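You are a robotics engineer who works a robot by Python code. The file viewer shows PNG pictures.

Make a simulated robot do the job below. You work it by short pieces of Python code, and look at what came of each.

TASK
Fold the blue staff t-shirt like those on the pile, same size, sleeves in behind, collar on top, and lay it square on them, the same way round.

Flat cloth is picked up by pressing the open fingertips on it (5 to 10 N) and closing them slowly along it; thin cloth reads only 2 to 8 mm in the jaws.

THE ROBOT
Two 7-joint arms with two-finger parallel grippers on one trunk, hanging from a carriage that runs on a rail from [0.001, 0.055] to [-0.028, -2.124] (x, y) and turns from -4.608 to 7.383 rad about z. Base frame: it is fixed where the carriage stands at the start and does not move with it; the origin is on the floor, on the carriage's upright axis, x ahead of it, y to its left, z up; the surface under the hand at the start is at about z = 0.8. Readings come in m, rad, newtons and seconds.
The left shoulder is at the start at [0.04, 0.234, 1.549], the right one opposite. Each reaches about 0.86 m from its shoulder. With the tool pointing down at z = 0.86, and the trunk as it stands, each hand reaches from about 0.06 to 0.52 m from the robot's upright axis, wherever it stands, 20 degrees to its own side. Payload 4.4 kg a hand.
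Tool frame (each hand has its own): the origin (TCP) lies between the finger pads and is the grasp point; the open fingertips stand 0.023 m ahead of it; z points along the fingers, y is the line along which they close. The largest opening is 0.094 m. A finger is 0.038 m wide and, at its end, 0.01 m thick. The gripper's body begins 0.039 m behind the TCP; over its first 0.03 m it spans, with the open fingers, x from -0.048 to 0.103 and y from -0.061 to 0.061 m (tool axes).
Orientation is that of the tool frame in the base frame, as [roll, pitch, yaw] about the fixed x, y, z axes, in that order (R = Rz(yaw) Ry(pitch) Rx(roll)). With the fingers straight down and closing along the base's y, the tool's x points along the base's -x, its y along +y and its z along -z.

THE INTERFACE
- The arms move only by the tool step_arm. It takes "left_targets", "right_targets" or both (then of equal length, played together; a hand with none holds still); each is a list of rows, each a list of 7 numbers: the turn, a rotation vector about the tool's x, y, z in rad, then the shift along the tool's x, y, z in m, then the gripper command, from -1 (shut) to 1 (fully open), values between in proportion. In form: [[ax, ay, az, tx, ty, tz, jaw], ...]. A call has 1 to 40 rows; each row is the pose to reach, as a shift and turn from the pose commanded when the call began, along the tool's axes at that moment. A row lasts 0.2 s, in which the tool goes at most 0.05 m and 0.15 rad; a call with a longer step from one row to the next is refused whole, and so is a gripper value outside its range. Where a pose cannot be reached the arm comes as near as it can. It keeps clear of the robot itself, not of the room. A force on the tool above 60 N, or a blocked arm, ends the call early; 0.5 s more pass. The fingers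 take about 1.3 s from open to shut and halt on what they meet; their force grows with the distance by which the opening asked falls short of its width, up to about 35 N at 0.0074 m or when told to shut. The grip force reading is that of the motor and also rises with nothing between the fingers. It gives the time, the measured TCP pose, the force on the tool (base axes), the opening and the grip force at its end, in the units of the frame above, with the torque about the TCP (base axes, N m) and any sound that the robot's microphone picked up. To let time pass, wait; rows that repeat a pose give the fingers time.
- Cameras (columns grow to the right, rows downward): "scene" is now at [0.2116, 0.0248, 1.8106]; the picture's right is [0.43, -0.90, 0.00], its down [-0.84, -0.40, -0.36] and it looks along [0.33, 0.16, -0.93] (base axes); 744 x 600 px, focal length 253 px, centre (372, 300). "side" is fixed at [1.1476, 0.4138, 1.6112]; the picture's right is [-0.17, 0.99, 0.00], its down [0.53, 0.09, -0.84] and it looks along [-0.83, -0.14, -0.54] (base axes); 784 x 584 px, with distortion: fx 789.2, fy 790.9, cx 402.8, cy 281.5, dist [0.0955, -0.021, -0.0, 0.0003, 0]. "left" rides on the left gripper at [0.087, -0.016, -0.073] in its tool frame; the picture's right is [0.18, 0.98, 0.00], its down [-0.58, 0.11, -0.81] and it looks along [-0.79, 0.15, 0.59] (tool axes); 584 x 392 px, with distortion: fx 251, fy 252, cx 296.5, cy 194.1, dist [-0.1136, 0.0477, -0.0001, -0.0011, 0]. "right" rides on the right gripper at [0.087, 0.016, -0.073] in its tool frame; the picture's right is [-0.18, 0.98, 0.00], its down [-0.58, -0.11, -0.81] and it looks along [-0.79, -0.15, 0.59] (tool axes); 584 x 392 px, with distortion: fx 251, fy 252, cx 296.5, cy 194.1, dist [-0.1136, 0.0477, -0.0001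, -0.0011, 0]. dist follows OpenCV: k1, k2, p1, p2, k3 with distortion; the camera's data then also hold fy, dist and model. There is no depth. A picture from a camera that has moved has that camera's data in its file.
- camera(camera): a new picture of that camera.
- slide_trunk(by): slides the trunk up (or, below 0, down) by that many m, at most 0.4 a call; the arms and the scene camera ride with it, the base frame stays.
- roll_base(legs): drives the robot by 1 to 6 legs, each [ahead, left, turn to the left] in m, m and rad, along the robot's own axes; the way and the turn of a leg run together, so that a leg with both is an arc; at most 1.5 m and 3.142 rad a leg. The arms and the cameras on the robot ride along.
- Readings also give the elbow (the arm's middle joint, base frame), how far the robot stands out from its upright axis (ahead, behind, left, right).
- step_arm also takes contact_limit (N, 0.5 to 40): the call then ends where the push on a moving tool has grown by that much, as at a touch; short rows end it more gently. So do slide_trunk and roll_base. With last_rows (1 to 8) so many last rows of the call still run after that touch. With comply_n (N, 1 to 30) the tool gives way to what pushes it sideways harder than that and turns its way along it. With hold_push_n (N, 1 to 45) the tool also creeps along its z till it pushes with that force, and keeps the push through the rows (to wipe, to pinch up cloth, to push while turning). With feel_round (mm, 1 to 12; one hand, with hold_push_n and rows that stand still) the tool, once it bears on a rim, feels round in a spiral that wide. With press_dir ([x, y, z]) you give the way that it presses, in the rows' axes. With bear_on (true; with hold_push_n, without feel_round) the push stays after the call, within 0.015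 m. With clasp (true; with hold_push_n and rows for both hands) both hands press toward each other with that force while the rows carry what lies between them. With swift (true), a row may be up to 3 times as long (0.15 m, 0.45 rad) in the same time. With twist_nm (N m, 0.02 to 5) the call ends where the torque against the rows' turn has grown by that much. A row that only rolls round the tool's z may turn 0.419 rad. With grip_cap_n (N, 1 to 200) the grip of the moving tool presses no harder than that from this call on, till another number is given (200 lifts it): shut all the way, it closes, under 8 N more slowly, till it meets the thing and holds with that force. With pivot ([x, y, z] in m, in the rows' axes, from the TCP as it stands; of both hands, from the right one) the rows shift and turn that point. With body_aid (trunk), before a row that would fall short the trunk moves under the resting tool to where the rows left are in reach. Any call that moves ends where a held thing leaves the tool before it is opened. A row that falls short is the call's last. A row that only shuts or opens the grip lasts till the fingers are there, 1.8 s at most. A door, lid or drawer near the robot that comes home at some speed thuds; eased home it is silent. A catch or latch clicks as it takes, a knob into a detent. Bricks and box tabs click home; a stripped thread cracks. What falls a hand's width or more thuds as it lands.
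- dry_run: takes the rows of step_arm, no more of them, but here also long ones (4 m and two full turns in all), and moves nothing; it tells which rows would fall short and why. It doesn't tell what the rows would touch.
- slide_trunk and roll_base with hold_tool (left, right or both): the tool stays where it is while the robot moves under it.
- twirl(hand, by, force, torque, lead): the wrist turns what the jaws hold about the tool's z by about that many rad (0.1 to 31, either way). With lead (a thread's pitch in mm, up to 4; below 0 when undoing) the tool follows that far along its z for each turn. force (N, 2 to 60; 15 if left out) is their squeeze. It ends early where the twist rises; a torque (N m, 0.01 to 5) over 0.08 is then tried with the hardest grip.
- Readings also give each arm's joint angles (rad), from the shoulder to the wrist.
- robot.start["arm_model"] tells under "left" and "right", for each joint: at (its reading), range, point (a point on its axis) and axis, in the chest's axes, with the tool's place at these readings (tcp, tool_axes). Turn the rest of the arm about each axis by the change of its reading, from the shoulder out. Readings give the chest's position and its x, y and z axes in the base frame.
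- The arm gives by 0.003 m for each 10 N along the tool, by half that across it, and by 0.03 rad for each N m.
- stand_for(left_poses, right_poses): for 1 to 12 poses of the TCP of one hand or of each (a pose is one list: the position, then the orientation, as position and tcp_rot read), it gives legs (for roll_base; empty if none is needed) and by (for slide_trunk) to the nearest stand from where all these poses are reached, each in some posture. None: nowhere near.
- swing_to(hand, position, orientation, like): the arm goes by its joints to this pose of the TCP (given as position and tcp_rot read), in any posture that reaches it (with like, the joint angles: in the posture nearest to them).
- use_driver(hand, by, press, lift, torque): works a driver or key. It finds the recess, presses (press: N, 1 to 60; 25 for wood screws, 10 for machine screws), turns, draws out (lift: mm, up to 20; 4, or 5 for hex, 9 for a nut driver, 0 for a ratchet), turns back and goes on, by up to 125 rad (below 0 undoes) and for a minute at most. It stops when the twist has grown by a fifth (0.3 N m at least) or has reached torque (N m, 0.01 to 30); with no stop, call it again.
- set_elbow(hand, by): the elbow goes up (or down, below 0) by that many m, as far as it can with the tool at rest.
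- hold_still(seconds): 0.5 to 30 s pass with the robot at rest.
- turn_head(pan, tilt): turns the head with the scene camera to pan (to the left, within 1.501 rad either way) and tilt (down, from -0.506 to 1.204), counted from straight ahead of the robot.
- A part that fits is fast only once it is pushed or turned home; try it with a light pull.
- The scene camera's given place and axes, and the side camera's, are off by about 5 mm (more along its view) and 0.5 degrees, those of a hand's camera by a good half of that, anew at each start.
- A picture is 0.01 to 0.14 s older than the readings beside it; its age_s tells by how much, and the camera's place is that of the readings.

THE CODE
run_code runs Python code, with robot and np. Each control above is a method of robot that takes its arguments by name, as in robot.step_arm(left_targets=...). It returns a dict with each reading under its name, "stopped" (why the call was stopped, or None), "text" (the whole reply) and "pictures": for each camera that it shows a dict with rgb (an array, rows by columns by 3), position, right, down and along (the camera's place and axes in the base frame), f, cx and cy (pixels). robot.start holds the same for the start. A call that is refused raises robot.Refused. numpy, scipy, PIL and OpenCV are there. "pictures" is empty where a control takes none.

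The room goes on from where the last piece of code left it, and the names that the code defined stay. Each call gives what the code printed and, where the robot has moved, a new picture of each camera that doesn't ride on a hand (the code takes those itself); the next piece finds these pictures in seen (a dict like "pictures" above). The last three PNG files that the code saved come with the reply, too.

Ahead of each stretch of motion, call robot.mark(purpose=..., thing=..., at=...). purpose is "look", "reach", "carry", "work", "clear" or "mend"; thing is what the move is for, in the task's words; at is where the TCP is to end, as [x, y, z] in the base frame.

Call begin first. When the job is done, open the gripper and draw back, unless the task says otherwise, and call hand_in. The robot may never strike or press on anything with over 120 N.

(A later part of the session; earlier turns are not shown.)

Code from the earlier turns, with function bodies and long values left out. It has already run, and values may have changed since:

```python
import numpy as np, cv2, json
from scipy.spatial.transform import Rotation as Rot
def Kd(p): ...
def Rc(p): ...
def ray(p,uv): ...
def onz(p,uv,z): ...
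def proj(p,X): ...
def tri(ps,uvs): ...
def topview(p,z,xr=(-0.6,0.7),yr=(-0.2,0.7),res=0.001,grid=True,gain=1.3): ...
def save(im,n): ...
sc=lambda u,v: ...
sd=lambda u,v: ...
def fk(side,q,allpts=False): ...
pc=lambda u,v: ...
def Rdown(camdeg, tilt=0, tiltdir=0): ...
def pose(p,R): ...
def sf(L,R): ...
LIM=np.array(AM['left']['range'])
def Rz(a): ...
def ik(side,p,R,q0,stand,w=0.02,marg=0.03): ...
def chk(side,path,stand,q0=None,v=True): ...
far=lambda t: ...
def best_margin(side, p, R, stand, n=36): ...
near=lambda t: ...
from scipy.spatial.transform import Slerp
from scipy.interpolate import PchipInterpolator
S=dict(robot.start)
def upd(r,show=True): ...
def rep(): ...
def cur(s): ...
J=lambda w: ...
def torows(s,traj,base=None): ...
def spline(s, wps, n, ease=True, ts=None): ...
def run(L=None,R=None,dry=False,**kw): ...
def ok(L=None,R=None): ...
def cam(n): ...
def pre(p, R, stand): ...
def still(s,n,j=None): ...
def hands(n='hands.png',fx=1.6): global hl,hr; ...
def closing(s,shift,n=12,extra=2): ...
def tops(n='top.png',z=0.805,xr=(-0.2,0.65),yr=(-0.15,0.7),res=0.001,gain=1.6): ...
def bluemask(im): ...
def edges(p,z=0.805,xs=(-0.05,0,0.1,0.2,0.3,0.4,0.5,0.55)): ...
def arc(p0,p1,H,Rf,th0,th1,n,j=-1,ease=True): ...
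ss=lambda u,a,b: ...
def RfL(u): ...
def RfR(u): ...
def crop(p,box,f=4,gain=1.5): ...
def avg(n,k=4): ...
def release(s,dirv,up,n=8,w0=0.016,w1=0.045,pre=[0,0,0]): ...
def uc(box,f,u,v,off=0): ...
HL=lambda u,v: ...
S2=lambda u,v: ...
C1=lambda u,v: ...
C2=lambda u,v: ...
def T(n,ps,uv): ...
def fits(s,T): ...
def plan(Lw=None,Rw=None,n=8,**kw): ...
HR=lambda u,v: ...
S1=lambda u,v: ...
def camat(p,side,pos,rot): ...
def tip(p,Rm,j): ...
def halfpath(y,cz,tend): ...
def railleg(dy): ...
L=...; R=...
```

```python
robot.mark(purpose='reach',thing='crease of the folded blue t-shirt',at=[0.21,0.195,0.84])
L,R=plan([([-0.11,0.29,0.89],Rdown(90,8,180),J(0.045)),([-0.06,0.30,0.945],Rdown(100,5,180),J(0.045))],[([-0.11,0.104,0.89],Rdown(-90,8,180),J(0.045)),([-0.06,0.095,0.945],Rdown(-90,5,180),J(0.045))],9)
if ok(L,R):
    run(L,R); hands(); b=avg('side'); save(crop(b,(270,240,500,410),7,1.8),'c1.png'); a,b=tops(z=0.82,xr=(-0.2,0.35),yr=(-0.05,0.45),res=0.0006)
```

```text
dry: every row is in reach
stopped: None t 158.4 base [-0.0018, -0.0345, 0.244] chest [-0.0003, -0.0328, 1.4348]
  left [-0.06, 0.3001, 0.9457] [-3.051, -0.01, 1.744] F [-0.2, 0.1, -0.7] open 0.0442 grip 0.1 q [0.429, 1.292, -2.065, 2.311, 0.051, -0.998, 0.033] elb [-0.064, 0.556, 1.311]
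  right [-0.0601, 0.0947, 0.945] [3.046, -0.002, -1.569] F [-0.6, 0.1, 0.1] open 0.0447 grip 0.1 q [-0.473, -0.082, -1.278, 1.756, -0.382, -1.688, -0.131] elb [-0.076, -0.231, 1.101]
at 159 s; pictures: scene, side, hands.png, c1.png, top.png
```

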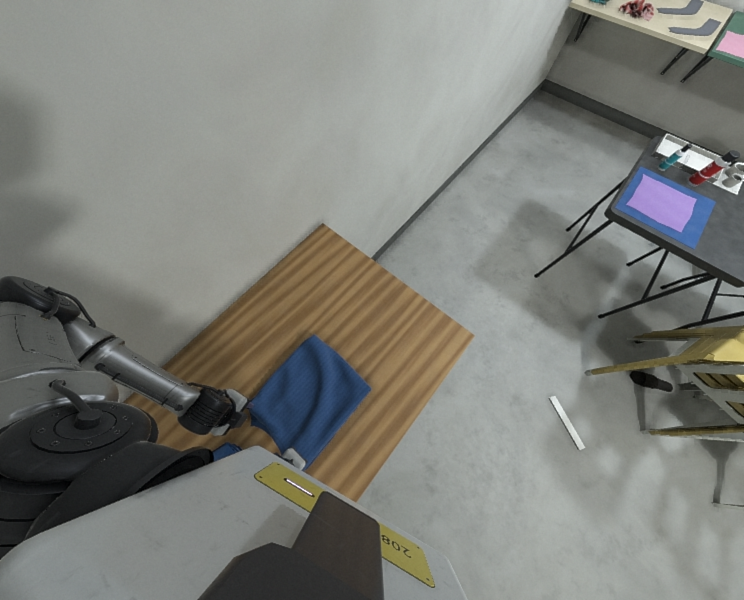

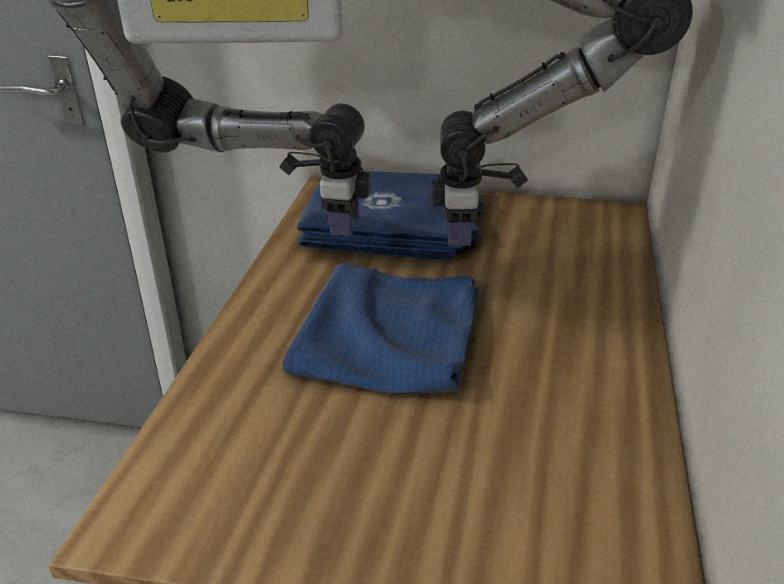

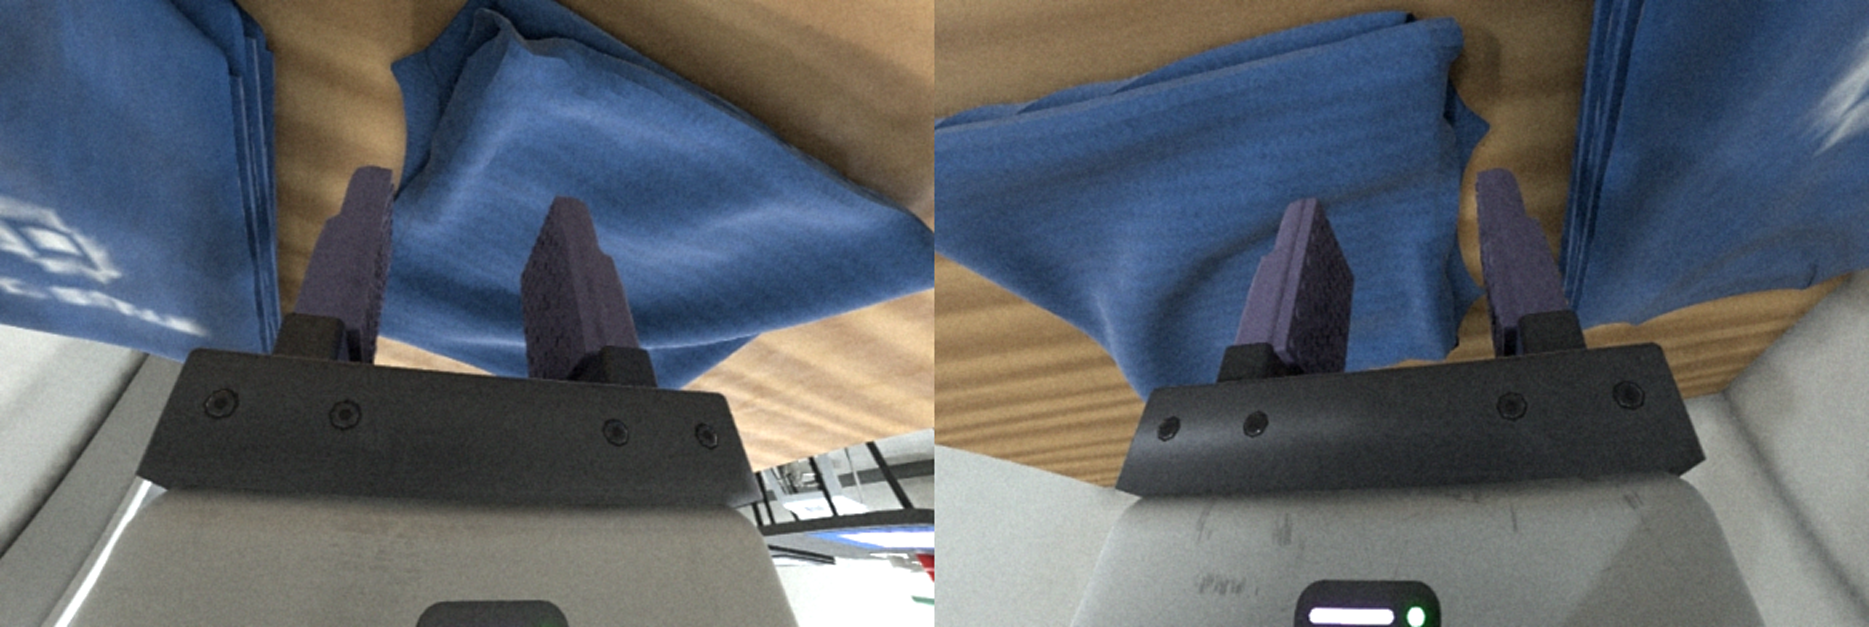

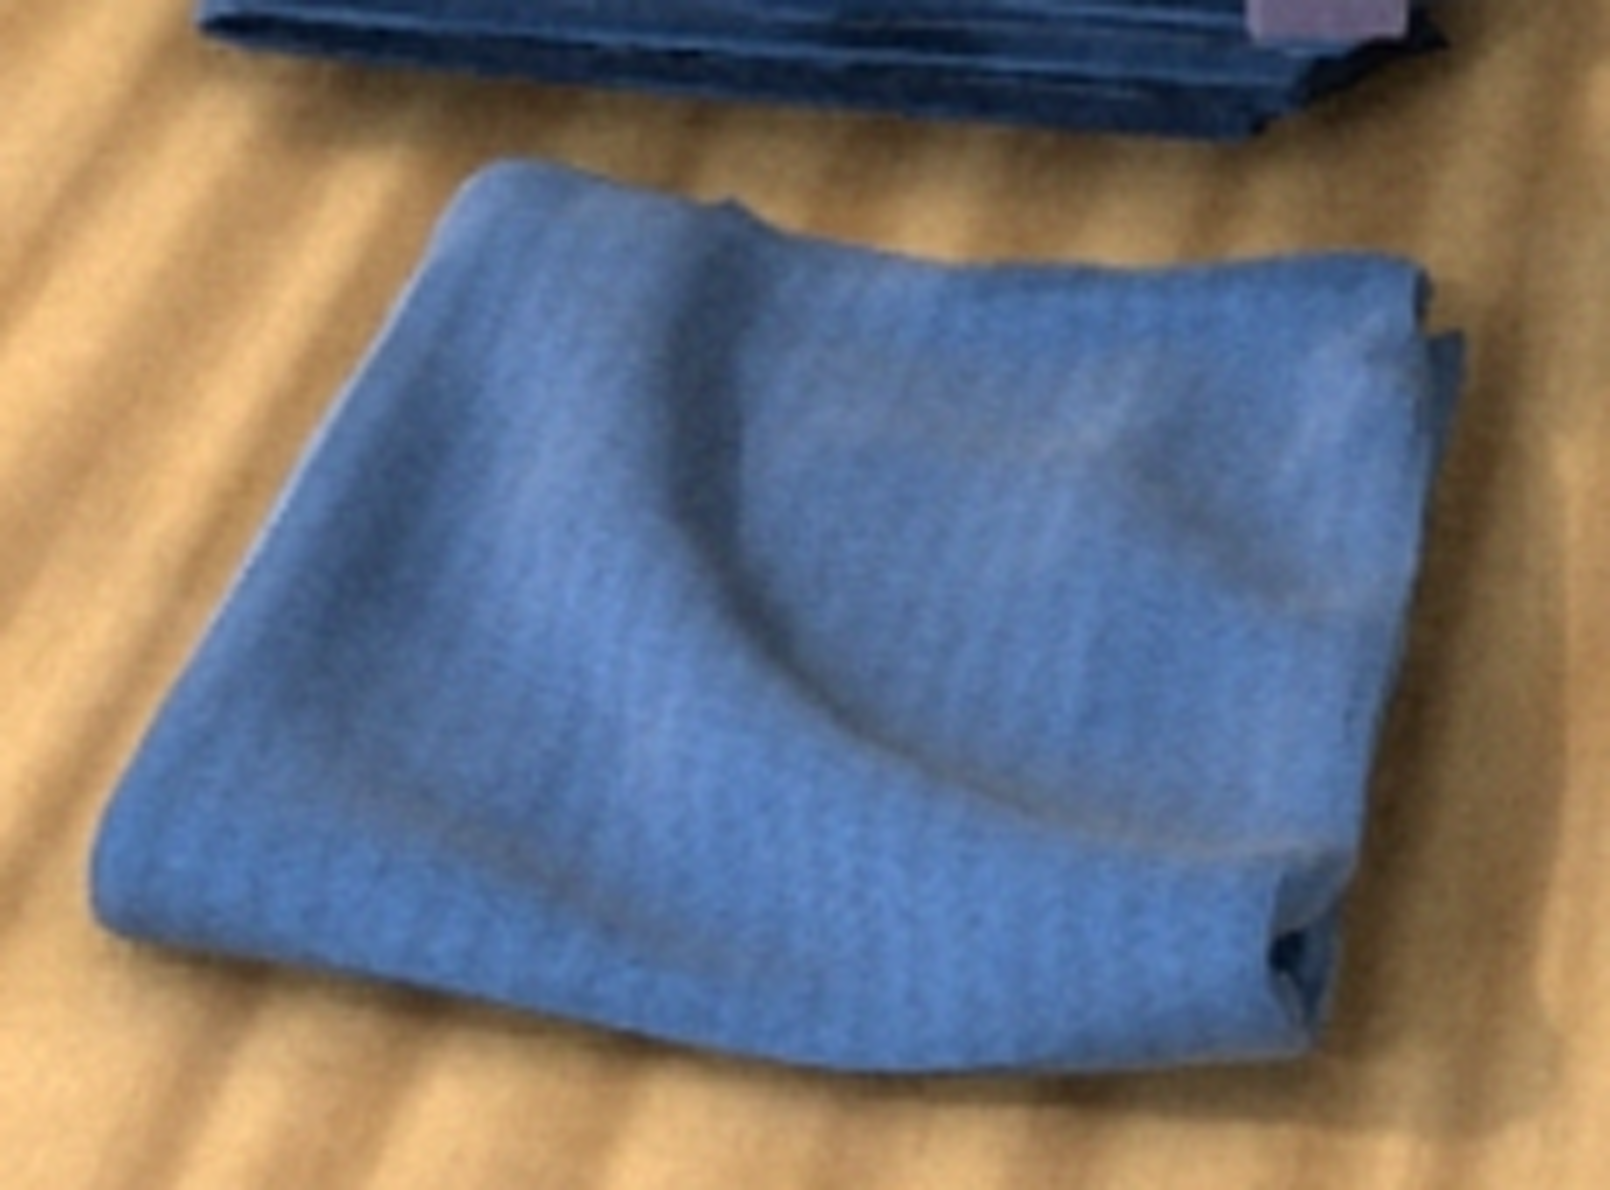

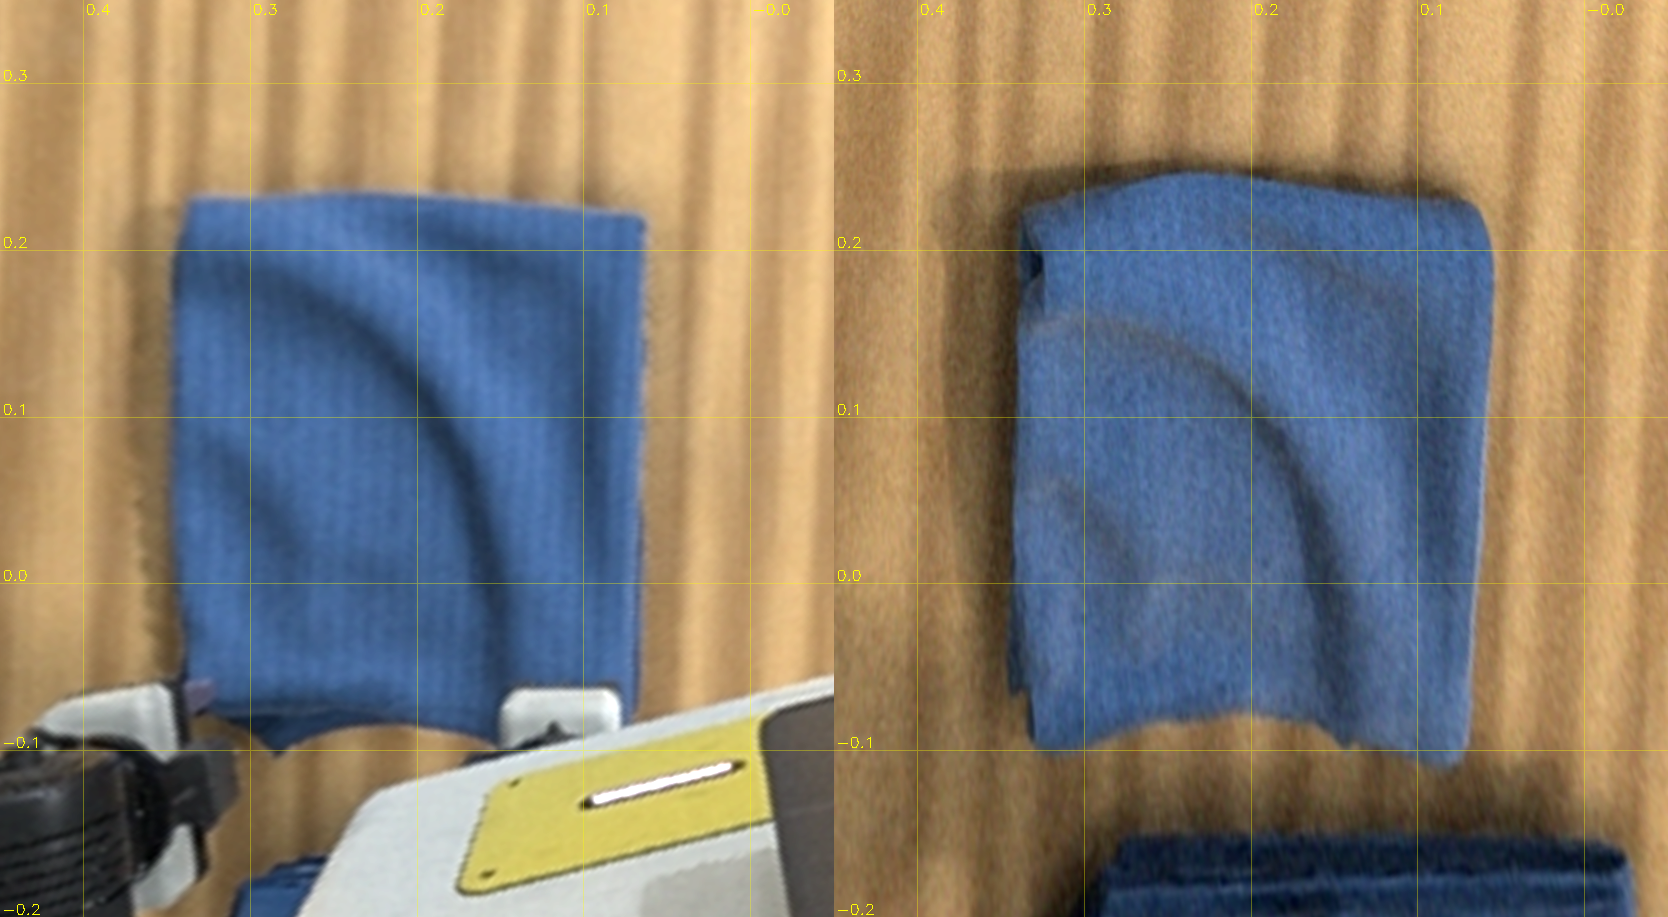

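```python
hl,hr=avg('left',6),avg('right',6)
save(np.hstack([crop(hl,(200,0,400,220),4.5,2.0),crop(hr,(220,0,420,220),4.5,2.0)]),'c1.png')
```

```text
at 159 s; pictures: c1.png
```

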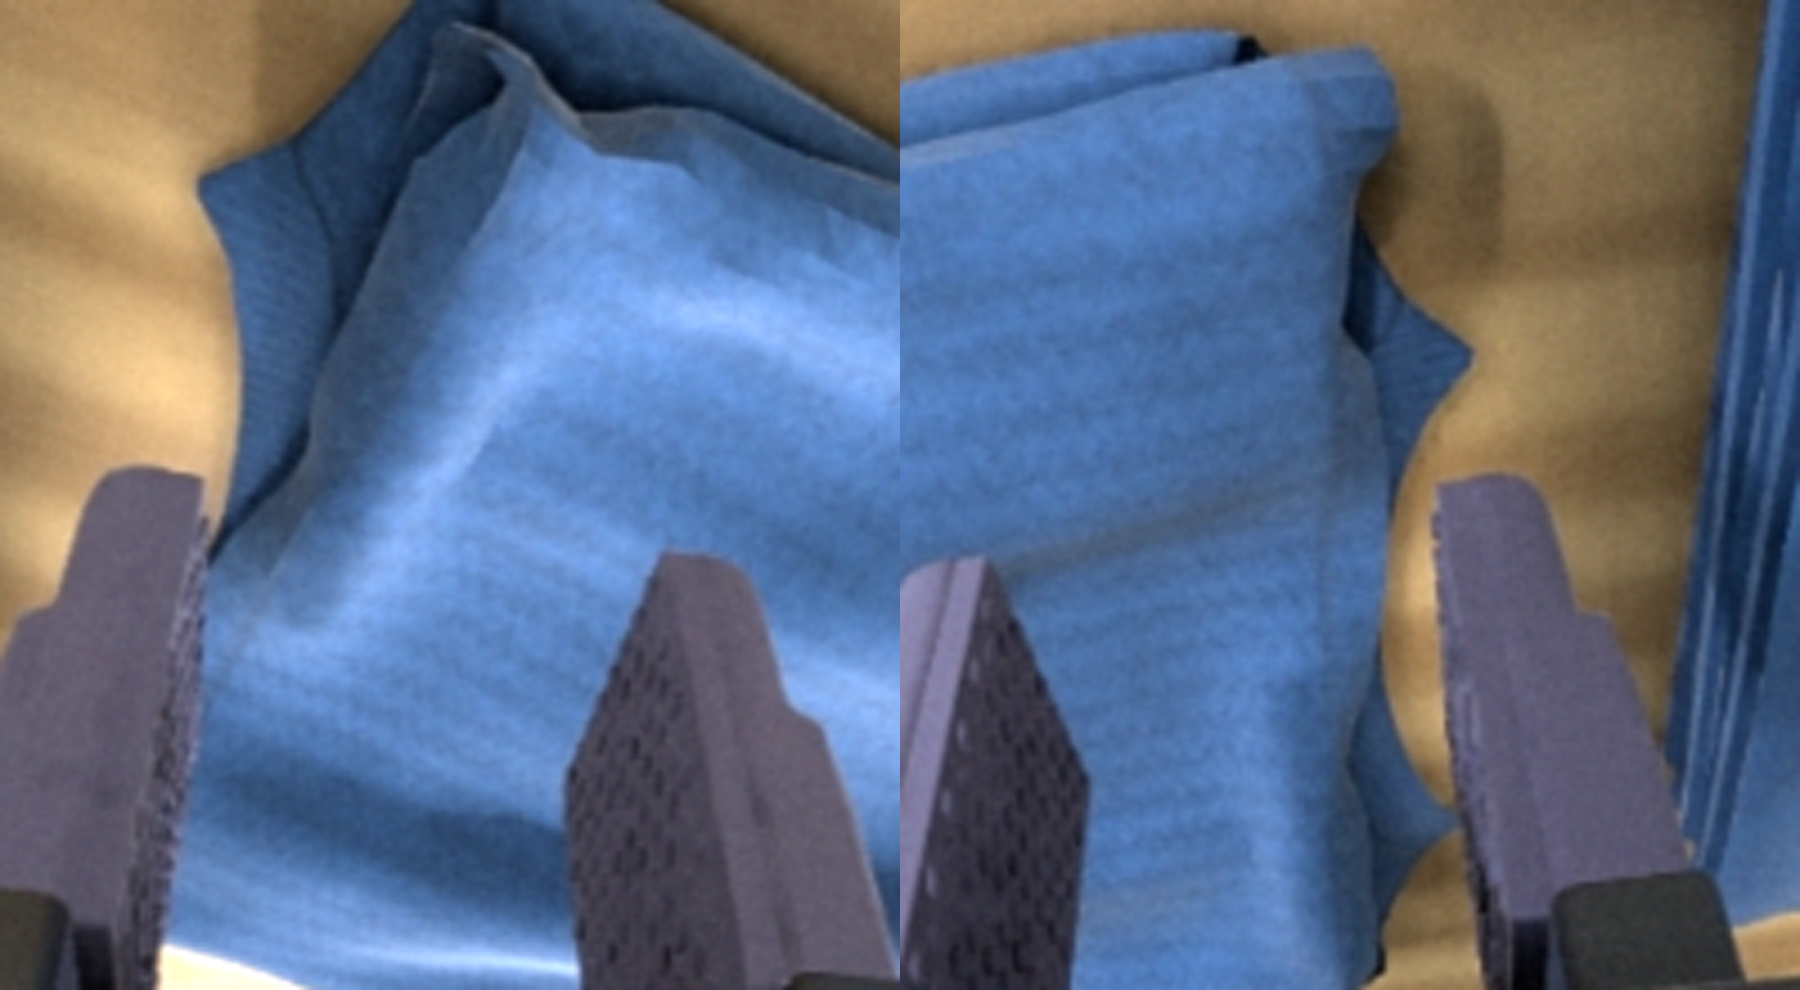

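```python
def track(side,q0,traj,stand,W=np.ones(7),k=0.0,sub=3):
    y0,h,cz=stand; Rb=Rz(np.radians(h)); o=np.array([0.0133*y0,y0,cz]); q=np.array(q0,float); out=[]
    mid=LIM.mean(1); half=(LIM[:,1]-LIM[:,0])/2
    for p,R,*_ in traj:
        pl=Rb.T@(np.array(p)-o); Rl=Rb.T@R
        for it in range(sub+3):
            T_,Rt,pts,axs=fk(side,q,True)
            e=np.r_[pl-T_,0.3*Rot.from_matrix(Rl@Rt.T).as_rotvec()]
            Jm=np.vstack([np.cross(axs,T_-pts).T,0.3*axs.T]); w=W.copy()
            for kk in range(3):
                Ji=(w[:,None]*Jm.T)@np.linalg.inv(Jm@(w[:,None]*Jm.T)+1e-6*np.eye(6)); dq=Ji@e
                if it==0 and k: dq=dq+(np.eye(7)-Ji@Jm)@(-k*w*(q-mid)/half**2)
                bad=((q+dq<LIM[:,0])|(q+dq>LIM[:,1]))&(w>0)
                if not bad.any(): break
                w[bad]=0
            q=np.clip(q+dq*min(1,0.3/np.abs(dq).max()),LIM[:,0],LIM[:,1])
        T_,Rt,pts,axs=fk(side,q,True); out.append((q.copy(),np.linalg.norm(e),Rb@pts[3]+o))
    return out
def seg(wps,n):
    t=np.linspace(0,1,len(wps)); u=np.arange(1,n+1)/n
    return list(zip(PchipInterpolator(t,np.array([w[0] for w in wps],float))(u),Slerp(t,Rot.from_matrix([w[1] for w in wps]))(u).as_matrix()))
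hf=[(0.405,0.995,12),(0.33,1.02,22),(0.25,1.03,32),(0.165,0.985,38),(0.09,0.925,38),(0.02,0.862,35)]
tests=[('left',[1.384,0.744,-2.117,1.852,0.97,-0.878,-0.422],seg([tip([x,0.29,z],Rdown(90,t,0),0) for x,z,t in hf],28),(-0.033,14,1.435),[-0.047,0.523,1.238]),
('right',[0.89,0.197,-1.522,1.674,0.695,-1.583,0.141],seg([tip([x,0.102,z],Rdown(-90,t,0),0) for x,z,t in hf],28),(-0.033,14,1.435),[-0.049,-0.215,1.09]),
('right',[0.555,-0.054,-1.058,1.192,0.452,-1.536,0.977],seg([([0.4423,0.0741,1.0385],Rdown(180)),([0.259,-0.501,1.063],Rdown(-168))],18),(0,0,1.5487),[0.055,-0.6,1.462]),
('left',[-0.061,0.761,0,1.679,0.761,-1.59,0.073],seg([([0.3808,0.4896,1.0969],Rdown(180)),([0.06,-0.066,1.063],Rdown(-143))],18),(0,0,1.5487),[-0.168,0.167,1.243]),
('left',[1.044,0.185,-1.906,1.148,1.21,-0.998,-0.195],seg([tip(p,Rdown(180,t,90),0) for p,t in[([0.066,0.53,0.802],0),([0.066,0.45,0.885],5),([0.065,0.36,0.93],15),([0.064,0.27,0.90],32),([0.064,0.20,0.845],48)]],26),(0.048,77.6,1.369),[-0.044,0.337,1.105]),
('left',[-0.6,-0.093,-0.871,1.794,-0.503,-1.449,1.52],seg([([0.078,-0.068,0.826],Rdown(-62)),([0.078,0.03,0.955],Rdown(-70)),([0.0774,0.179,0.986],Rdown(-97,7,-97))],18),(-0.109,77.7,1.37),[-0.235,0.282,1.146]),
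('left',[0.623,0.051,-2.129,1.899,0.679,-1.319,0.794],seg([([0.061,0.067,0.85],Rdown(180,15,-90)),([0.05,0.11,0.915],Rdown(175,5,-90)),([-0.104,0.472,0.939],Rdown(153.5))],16),(0.048,77.6,1.369),[-0.366,0.475,1.296])]
for W,k in[(np.ones(7),0),(np.ones(7),0.1),(np.ones(7),0.3),(np.ones(7),1.0)]:
    print(k,[ (track(s,q,tr,st,W,k)[-1][2]-el).round(2).tolist() for s,q,tr,st,el in tests])
```

```text
0 [[0.03, -0.0, -0.0], [0.22, 0.15, 0.03], [0.0, 0.0, -0.0], [-0.01, -0.0, 0.0], [-0.0, 0.01, 0.0], [0.14, -0.36, -0.12], [0.0, 0.0, 0.01]]
0.1 [[-0.02, -0.0, 0.0], [0.22, 0.14, 0.02], [0.0, -0.0, 0.0], [0.03, 0.02, -0.02], [-0.01, 0.01, -0.0], [0.15, -0.37, -0.12], [-0.02, -0.02, -0.03]]
0.3 [[-0.08, -0.01, 0.01], [0.2, 0.1, -0.0], [0.01, -0.0, 0.01], [0.08, 0.06, -0.05], [-0.17, -0.11, -0.1], [0.15, -0.37, -0.12], [-0.04, -0.05, -0.08]]
1.0 [[-0.12, -0.02, 0.01], [0.14, 0.05, -0.02], [0.01, -0.0, 0.01], [0.13, 0.07, -0.06], [-0.22, -0.24, -0.11], [0.15, -0.37, -0.12], [-0.05, -0.08, -0.11]]
at 159 s; pictures: none, as the robot has not moved
```

```python
def mq(q): return np.minimum(q-LIM[:,0],LIM[:,1]-q).min()
def summ(o): 
    return 'err %.3f marg %.2f(j%d) elbx %.2f elby %.2f'%(max(e for _,e,_ in o),min(mq(q) for q,_,_ in o),1+int(np.minimum(np.array([q for q,_,_ in o])-LIM[:,0],LIM[:,1]-np.array([q for q,_,_ in o])).min(0).argmin()),min(el[0] for *_,el in o),max(el[1] for *_,el in o))
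def sim(h1,h2,y0,cz2,phi0,phi1,v=False):
    res=[]
    for s,yg,c0,sg in(('left',0.292,100,-1),('right',0.108,-90,1)):
        q=np.array(S[s+'_joint angles']); p0,R0=cur(s); st=(-0.033,14,1.435)
        mid=Rdown(180) if s=='left' else Rdown(-90)
        o=track(s,q,seg([(p0,R0),([0.22,yg,0.90],mid)],16),st); q=o[-1][0]; A=list(o)
        for u in np.linspace(0,1,16):
            o=track(s,q,[([0.22,yg,0.90],mid)],(-0.033+(y0+0.033)*u,14+(h1-14)*u,1.435)); q=o[-1][0]; A+=o
        st=(y0,h1,1.435)
        o=track(s,q,seg([([0.22,yg,0.90],mid),([0.215,yg,0.86],Rdown(-90,5,180)),([0.20,yg,0.832],Rdown(-90,5,180))],16),st); q=o[-1][0]; A+=o
        # hang pose at the pile, taken back to the pick-up heading
        d=Rz(np.radians(2.5)); ph=np.array([-0.311,0.32,1.225])+d@np.array([sg*0.092,0,0]); pe=np.array([-0.296,-0.02,0.875])+d@np.array([sg*0.092,0,0])
        Ph,Rh=tip(ph,Rdown(2.5,phi0,92.5),0)[:2]; Pe,Re=tip(pe,Rdown(2.5,phi1,92.5),0)[:2]
        M=Rz(np.radians(h1-h2)); o0=np.array([0,y0,0]); Pb=M@(Ph-o0)+o0-[0,0,cz2-1.435]
        B=track(s,q,seg([([0.20,yg,0.832],Rdown(-90,5,180)),(Pb,M@Rh)],20),st); q=B[-1][0]
        el=B[-1][2]; rad=np.hypot(el[0],el[1]-y0)
        C=track(s,q,seg([(Ph,Rh),(Pe,Re)],24),(y0,h2,cz2))
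        res.append((s,summ(A),summ(B),'turn-rad %.2f'%rad,summ(C)))
        if v: print(s,A[-1][0].round(2),B[-1][0].round(2),B[-1][2].round(2),Pb.round(2),[c[2].round(2).tolist() for c in C[::6]],C[-1][0].round(2))
    print((h1,h2,y0,cz2,phi0,phi1))
    for r in res: print('   ',' | '.join(r))
for cfg in[(70,165,-0.033,1.52,45,55),(70,160,-0.10,1.52,45,55),(60,150,-0.10,1.52,45,55),(60,150,-0.15,1.52,45,55),(50,140,-0.15,1.52,45,55),(50,140,-0.2,1.52,45,55),(70,165,-0.10,1.50,50,55)]:
    sim(*cfg)
```

```text
(70, 165, -0.033, 1.52, 45, 55)
    left | err 0.000 marg 0.21(j4) elbx -0.08 elby 0.56 | err 0.000 marg 0.34(j2) elbx -0.10 elby 0.33 | turn-rad 0.37 | err 0.000 marg 0.38(j2) elbx -0.35 elby -0.14
    right | err 0.000 marg 0.29(j6) elbx -0.07 elby -0.19 | err 0.000 marg 0.00(j6) elbx 0.18 elby -0.09 | turn-rad 0.20 | err 0.000 marg 0.01(j2) elbx -0.07 elby 0.16
(70, 160, -0.1, 1.52, 45, 55)
    left | err 0.000 marg 0.21(j4) elbx -0.08 elby 0.56 | err 0.000 marg 0.27(j2) elbx -0.08 elby 0.27 | turn-rad 0.37 | err 0.000 marg 0.32(j2) elbx -0.37 elby -0.15
    right | err 0.000 marg 0.29(j6) elbx -0.07 elby -0.19 | err 0.000 marg 0.00(j6) elbx 0.22 elby -0.13 | turn-rad 0.26 | err 0.000 marg 0.03(j2) elbx 0.02 elby 0.14
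(60, 150, -0.1, 1.52, 45, 55)
    left | err 0.000 marg 0.21(j4) elbx -0.08 elby 0.56 | err 0.000 marg 0.47(j2) elbx -0.09 elby 0.31 | turn-rad 0.41 | err 0.000 marg 0.51(j2) elbx -0.41 elby -0.15
    right | err 0.000 marg 0.29(j6) elbx -0.07 elby -0.19 | err 0.000 marg 0.00(j6) elbx 0.20 elby -0.14 | turn-rad 0.26 | err 0.000 marg 0.02(j2) elbx 0.02 elby 0.15
(60, 150, -0.15, 1.52, 45, 55)
    left | err 0.000 marg 0.21(j4) elbx -0.07 elby 0.56 | err 0.000 marg 0.35(j2) elbx -0.07 elby 0.26 | turn-rad 0.40 | err 0.000 marg 0.40(j2) elbx -0.40 elby -0.15
    right | err 0.000 marg 0.29(j6) elbx -0.07 elby -0.19 | err 0.000 marg 0.00(j6) elbx 0.20 elby -0.20 | turn-rad 0.32 | err 0.000 marg 0.03(j6) elbx 0.04 elby 0.16
(50, 140, -0.15, 1.52, 45, 55)
    left | err 0.000 marg 0.21(j4) elbx -0.07 elby 0.56 | err 0.000 marg 0.56(j2) elbx -0.07 elby 0.29 | turn-rad 0.44 | err 0.000 marg 0.60(j2) elbx -0.44 elby -0.15
    right | err 0.000 marg 0.28(j2) elbx -0.07 elby -0.19 | err 0.000 marg 0.00(j6) elbx 0.18 elby -0.21 | turn-rad 0.33 | err 0.000 marg 0.03(j6) elbx 0.04 elby 0.17
(50, 140, -0.2, 1.52, 45, 55)
    left | err 0.000 marg 0.21(j4) elbx -0.07 elby 0.56 | err 0.000 marg 0.45(j2) elbx -0.06 elby 0.25 | turn-rad 0.43 | err 0.000 marg 0.49(j2) elbx -0.43 elby -0.15
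    right | err 0.000 marg 0.20(j2) elbx -0.07 elby -0.19 | err 0.000 marg 0.03(j6) elbx 0.18 elby -0.21 | turn-rad 0.39 | err 0.000 marg 0.04(j6) elbx 0.06 elby 0.18
(70, 165, -0.1, 1.5, 50, 55)
    left | err 0.000 marg 0.21(j4) elbx -0.08 elby 0.56 | err 0.000 marg 0.20(j2) elbx -0.08 elby 0.26 | turn-rad 0.35 | err 0.000 marg 0.25(j2) elbx -0.37 elby -0.16
    right | err 0.000 marg 0.29(j6) elbx -0.07 elby -0.19 | err 0.000 marg 0.00(j6) elbx 0.22 elby -0.15 | turn-rad 0.26 | err 0.000 marg 0.03(j4) elbx 0.03 elby 0.15
at 159 s; pictures: none, as the robot has not moved
```

```python
for cfg in[(66,158,-0.10,1.53,70,55),(66,158,-0.10,1.56,60,55),(66,158,-0.14,1.55,70,55),(66,158,-0.14,1.53,70,55),(66,158,-0.033,1.53,70,55)]:
    sim(*cfg,v=cfg[2]==-0.10)
```

```text
left [ 0.68 -0.01 -1.43  0.89  0.74 -1.24  1.45] [ 0.72 -0.   -1.11  1.41  0.7  -0.52  1.51] [-0.07  0.26  1.16] [0.41 0.29 1.14] [[-0.35, -0.19, 1.25], [-0.34, -0.27, 1.22], [-0.34, -0.34, 1.22], [-0.35, -0.37, 1.24]] [ 0.61  0.49 -1.84  1.17  0.93  0.26  1.45]
right [-0.23  0.03 -0.38  1.68  0.03 -1.45 -0.05] [-0.02  0.38 -0.57  2.26 -1.03 -2.   -0.34] [ 0.35 -0.19  1.08] [0.41 0.1  1.14] [[0.08, 0.24, 1.17], [0.09, 0.18, 1.16], [0.09, 0.11, 1.16], [0.06, 0.05, 1.16]] [-0.08 -0.33 -0.84  0.77 -1.07 -1.65  0.81]
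(66, 158, -0.1, 1.53, 70, 55)
    left | err 0.000 marg 0.21(j4) elbx -0.08 elby 0.56 | err 0.000 marg 0.40(j2) elbx -0.11 elby 0.27 | turn-rad 0.36 | err 0.000 marg 0.43(j2) elbx -0.36 elby -0.19
    right | err 0.000 marg 0.29(j6) elbx -0.07 elby -0.19 | err 0.000 marg 0.00(j6) elbx 0.21 elby -0.19 | turn-rad 0.36 | err 0.000 marg 0.01(j6) elbx 0.00 elby 0.24
left [ 0.68 -0.01 -1.43  0.89  0.74 -1.24  1.45] [ 0.75 -0.03 -1.13  1.35  0.69 -0.67  1.53] [-0.06  0.26  1.17] [0.41 0.29 1.11] [[-0.35, -0.18, 1.29], [-0.34, -0.26, 1.26], [-0.34, -0.33, 1.25], [-0.36, -0.35, 1.27]] [ 0.63  0.39 -1.97  1.    0.97  0.38  1.51]
right [-0.23  0.03 -0.38  1.68  0.03 -1.45 -0.05] [-0.04  0.37 -0.5   2.26 -0.84 -2.   -0.29] [ 0.34 -0.2   1.08] [0.41 0.1  1.11] [[0.09, 0.24, 1.2], [0.1, 0.17, 1.19], [0.09, 0.12, 1.19], [0.05, 0.05, 1.19]] [ 0.06 -0.4  -0.97  0.44 -0.88 -1.58  1.  ]
(66, 158, -0.1, 1.56, 60, 55)
    left | err 0.000 marg 0.21(j4) elbx -0.08 elby 0.56 | err 0.000 marg 0.37(j2) elbx -0.09 elby 0.26 | turn-rad 0.36 | err 0.000 marg 0.41(j2) elbx -0.36 elby -0.18
    right | err 0.000 marg 0.29(j6) elbx -0.07 elby -0.19 | err 0.000 marg 0.00(j6) elbx 0.21 elby -0.20 | turn-rad 0.36 | err 0.000 marg 0.00(j2) elbx -0.05 elby 0.24
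(66, 158, -0.14, 1.55, 70, 55)
    left | err 0.000 marg 0.21(j4) elbx -0.08 elby 0.56 | err 0.000 marg 0.29(j2) elbx -0.08 elby 0.23 | turn-rad 0.35 | err 0.000 marg 0.33(j2) elbx -0.36 elby -0.19
    right | err 0.000 marg 0.29(j6) elbx -0.07 elby -0.19 | err 0.000 marg 0.03(j6) elbx 0.21 elby -0.22 | turn-rad 0.41 | err 0.000 marg 0.02(j6) elbx -0.00 elby 0.25
(66, 158, -0.14, 1.53, 70, 55)
    left | err 0.000 marg 0.21(j4) elbx -0.08 elby 0.56 | err 0.000 marg 0.30(j2) elbx -0.09 elby 0.23 | turn-rad 0.35 | err 0.000 marg 0.33(j2) elbx -0.36 elby -0.19
    right | err 0.000 marg 0.29(j6) elbx -0.07 elby -0.19 | err 0.000 marg 0.00(j6) elbx 0.21 elby -0.22 | turn-rad 0.40 | err 0.000 marg 0.00(j6) elbx 0.02 elby 0.24
(66, 158, -0.033, 1.53, 70, 55)
    left | err 0.000 marg 0.21(j4) elbx -0.08 elby 0.56 | err 0.000 marg 0.43(j2) elbx -0.15 elby 0.33 | turn-rad 0.38 | err 0.000 marg 0.60(j2) elbx -0.36 elby -0.19
    right | err 0.000 marg 0.29(j6) elbx -0.07 elby -0.19 | err 0.000 marg 0.00(j6) elbx 0.21 elby -0.11 | turn-rad 0.29 | err 0.017 marg 0.01(j6) elbx -0.06 elby 0.24
at 159 s; pictures: none, as the robot has not moved
```

```python
L,R=plan([([0.08,0.298,0.935],Rdown(150),J(0.05)),([0.222,0.295,0.905],Rdown(205),J(0.052))],[([0.08,0.10,0.935],Rdown(-90),J(0.05)),([0.214,0.106,0.905],Rdown(-90),J(0.052))],14)
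if ok(L,R):
    run(L,R)
    upd(robot.roll_base(legs=[railleg(-0.065),[0,0,float(np.radians(66)-S['robot x, y, heading'][2])]],hold_tool='both'))
    hands(); a,b=tops(z=0.82,xr=(-0.5,0.35),yr=(-0.1,0.45),res=0.0008)
```

```text
dry: every row is in reach
stopped: None t 162.5 base [-0.0018, -0.0346, 0.244] chest [-0.0003, -0.0328, 1.4353]
  left [0.2221, 0.2952, 0.9045] [3.135, 0.0, -2.7] F [-0.4, 0.5, -0.1] open 0.0502 grip 0.1 q [0.538, 0.942, -1.484, 1.939, 0.681, -1.14, 1.377] elb [0.037, 0.512, 1.226]
  right [0.2145, 0.1046, 0.9064] [-3.14, 0.0, -1.574] F [-0.9, 0.0, 1.7] open 0.0507 grip 0.0 q [-0.052, -0.091, -0.908, 1.641, -0.099, -1.679, -0.428] elb [0.081, -0.194, 1.064]
stopped: None t 164.2 base [-0.0004, -0.0609, 0.242] chest [-0.0013, -0.0613, 1.4348]
  left [0.2219, 0.2962, 0.905] [3.136, 0.002, -2.702] F [0.7, -0.3, -0.6] open 0.0502 grip 0.1 q [0.564, 0.995, -1.497, 1.915, 0.723, -1.082, 1.321] elb [0.03, 0.494, 1.242]
  right [0.2144, 0.106, 0.9061] [-3.138, 0.0, -1.574] F [-0.4, 0.3, 0.6] open 0.0507 grip 0.0 q [-0.017, -0.159, -0.92, 1.55, -0.113, -1.663, -0.41] elb [0.086, -0.195, 1.069]
at 164 s; pictures: scene, side, hands.png, top.png
```

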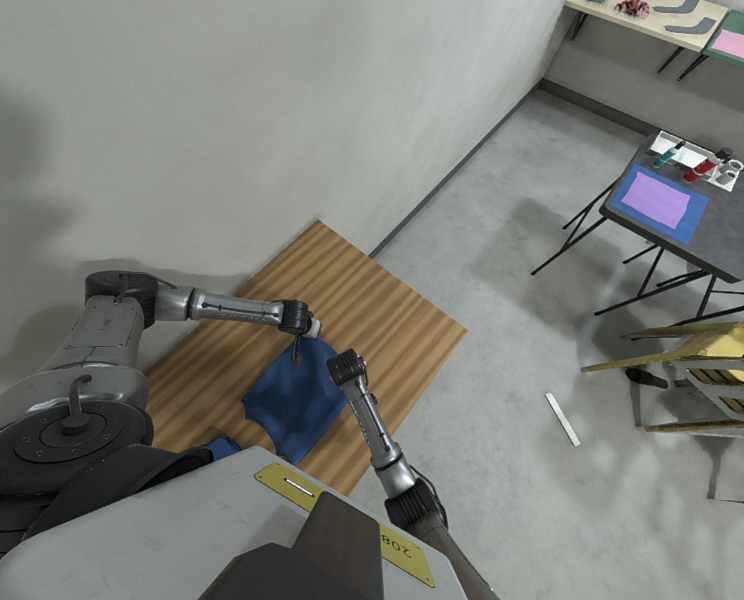

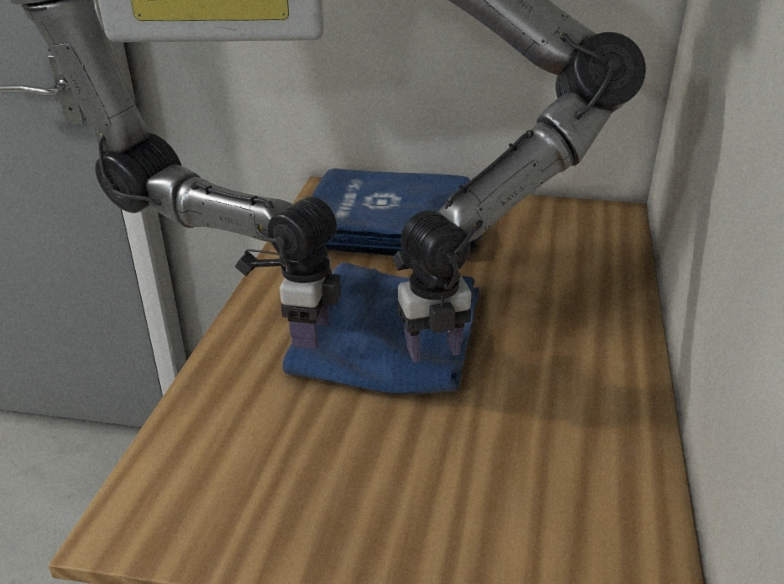

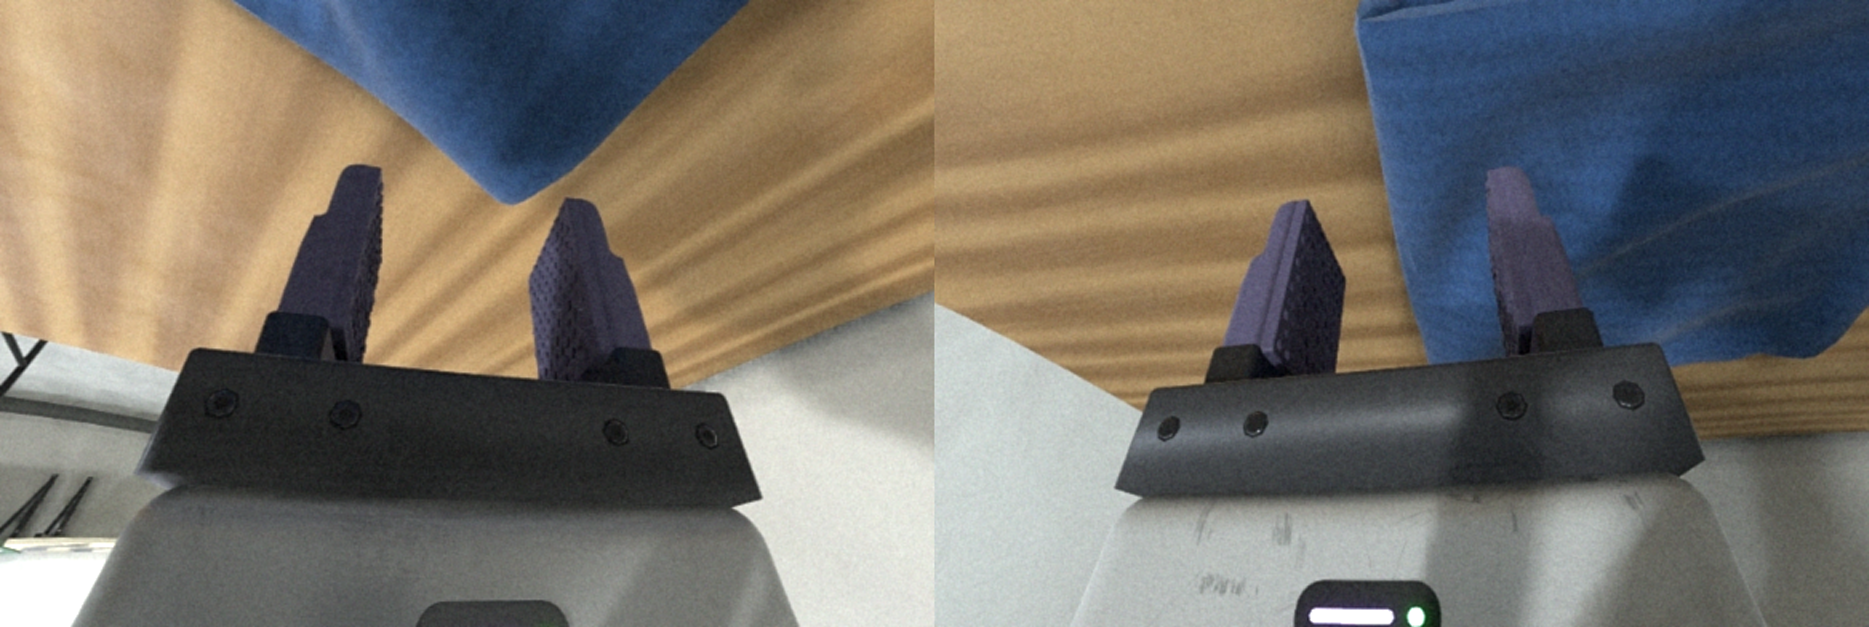

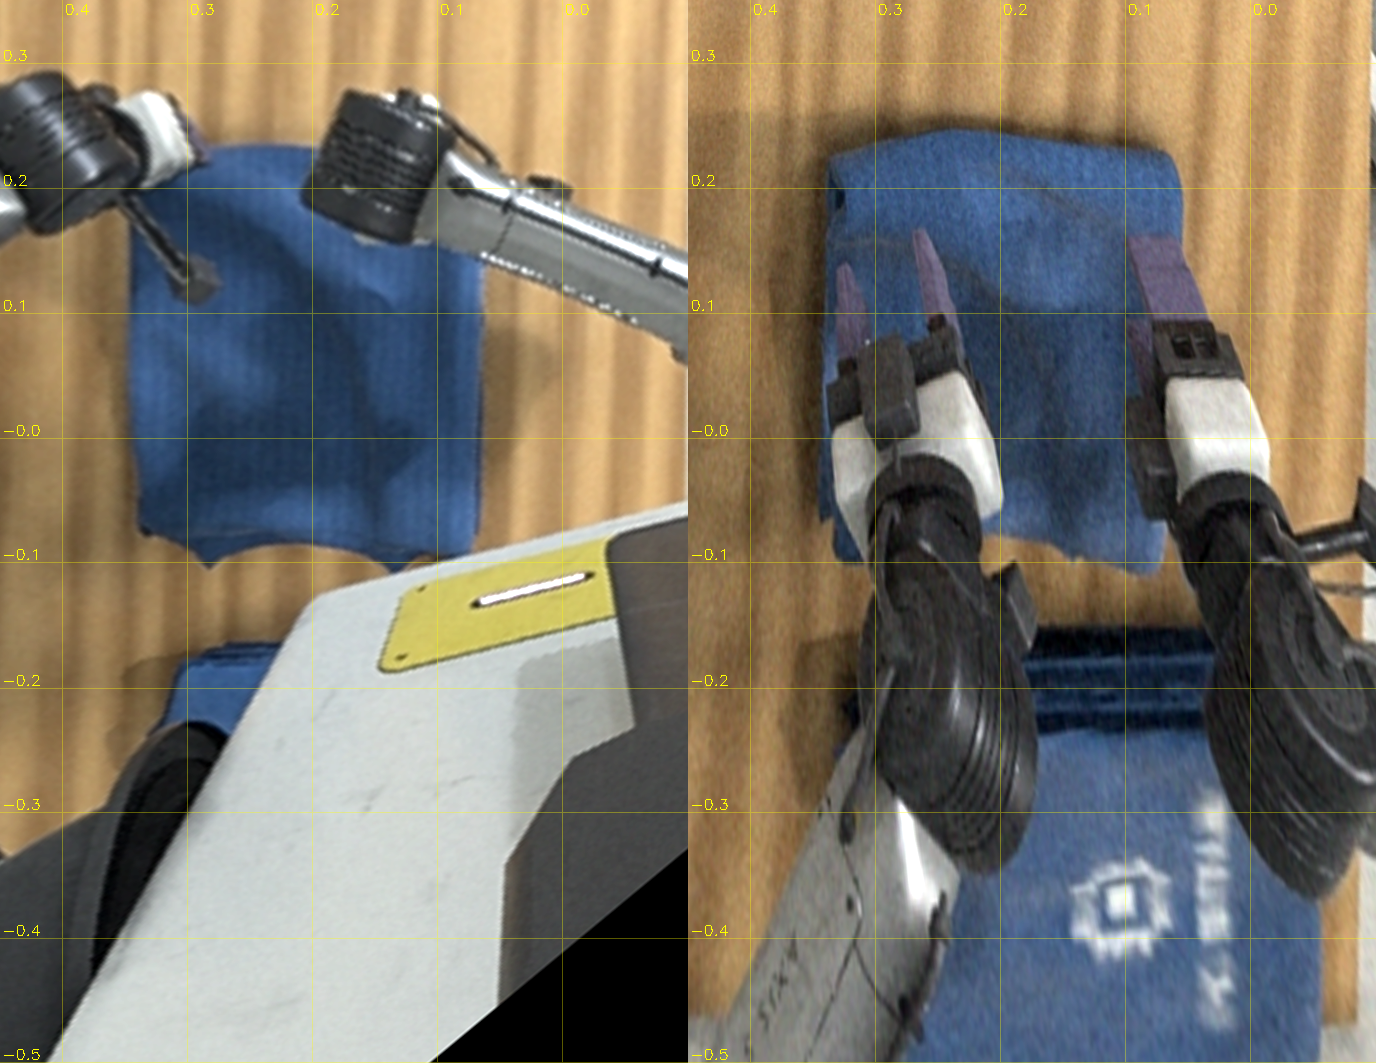

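```python
print(S['text'])
```

```text
clock: 164.2
left_position: [0.2219, 0.2962, 0.905]
left_tcp_rot: [3.136, 0.002, -2.702]
left_ft_force: [0.7, -0.3, -0.6]
left_ft_torque: [-0.01, 0.0, -0.01]
left_opening: 0.0502
left_finger_force: 0.1
left_joint angles: [0.564, 0.995, -1.497, 1.915, 0.723, -1.082, 1.321]
left_elbow: [0.03, 0.494, 1.242]
right_position: [0.2144, 0.106, 0.9061]
right_tcp_rot: [-3.138, 0.0, -1.574]
right_ft_force: [-0.4, 0.3, 0.6]
right_ft_torque: [0.15, -0.2, 0.11]
right_opening: 0.0507
right_finger_force: 0.0
right_joint angles: [-0.017, -0.159, -0.92, 1.55, -0.113, -1.663, -0.41]
right_elbow: [0.086, -0.195, 1.069]
trunk travel left (down, up): [-0.572, 0.198]
robot x, y, heading: [-0.0004, -0.0609, 0.242]
stands out: [0.36, 0.09, 0.6, 0.3]
chest position: [-0.0013, -0.0613, 1.4348]
chest axes: [[0.9704, 0.2414, 0.0001], [-0.2414, 0.9704, 0.0], [-0.0001, 0.0, 1.0]]
head pan, tilt: [0.449, 1.201]
cut short: leg 1
at 164 s; pictures: none, as the robot has not moved
```

```python
h1=np.radians(66); v=Rz(h1).T@np.array([0.0133*-0.04,-0.04,0])
upd(robot.roll_base(legs=[[0,0,float(h1-S['robot x, y, heading'][2])],[float(v[0]),float(v[1]),0.0]],hold_tool='both'))
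print(S['text'].splitlines()[-1])
hands(); a,b=tops(z=0.82,xr=(-0.5,0.35),yr=(-0.1,0.45),res=0.0008)
```

```text
stopped: None t 173.7 base [-0.0019, -0.1027, 1.151] chest [-0.0012, -0.1008, 1.4345]
  left [0.2219, 0.2965, 0.9051] [3.136, 0.0, -2.7] F [-0.4, 0.7, -0.8] open 0.0502 grip 0.1 q [0.867, 0.079, -1.613, 1.173, 0.929, -1.243, 0.513] elb [-0.081, 0.292, 1.191]
  right [0.2145, 0.1063, 0.9058] [-3.138, 0.0, -1.573] F [-0.3, -0.3, 1.0] open 0.0507 grip 0.0 q [-0.246, 0.051, -0.407, 1.923, -0.054, -1.677, -0.019] elb [0.209, -0.221, 1.064]
head pan, tilt: [0.449, 1.201]
at 174 s; pictures: scene, side, hands.png, top.png
```

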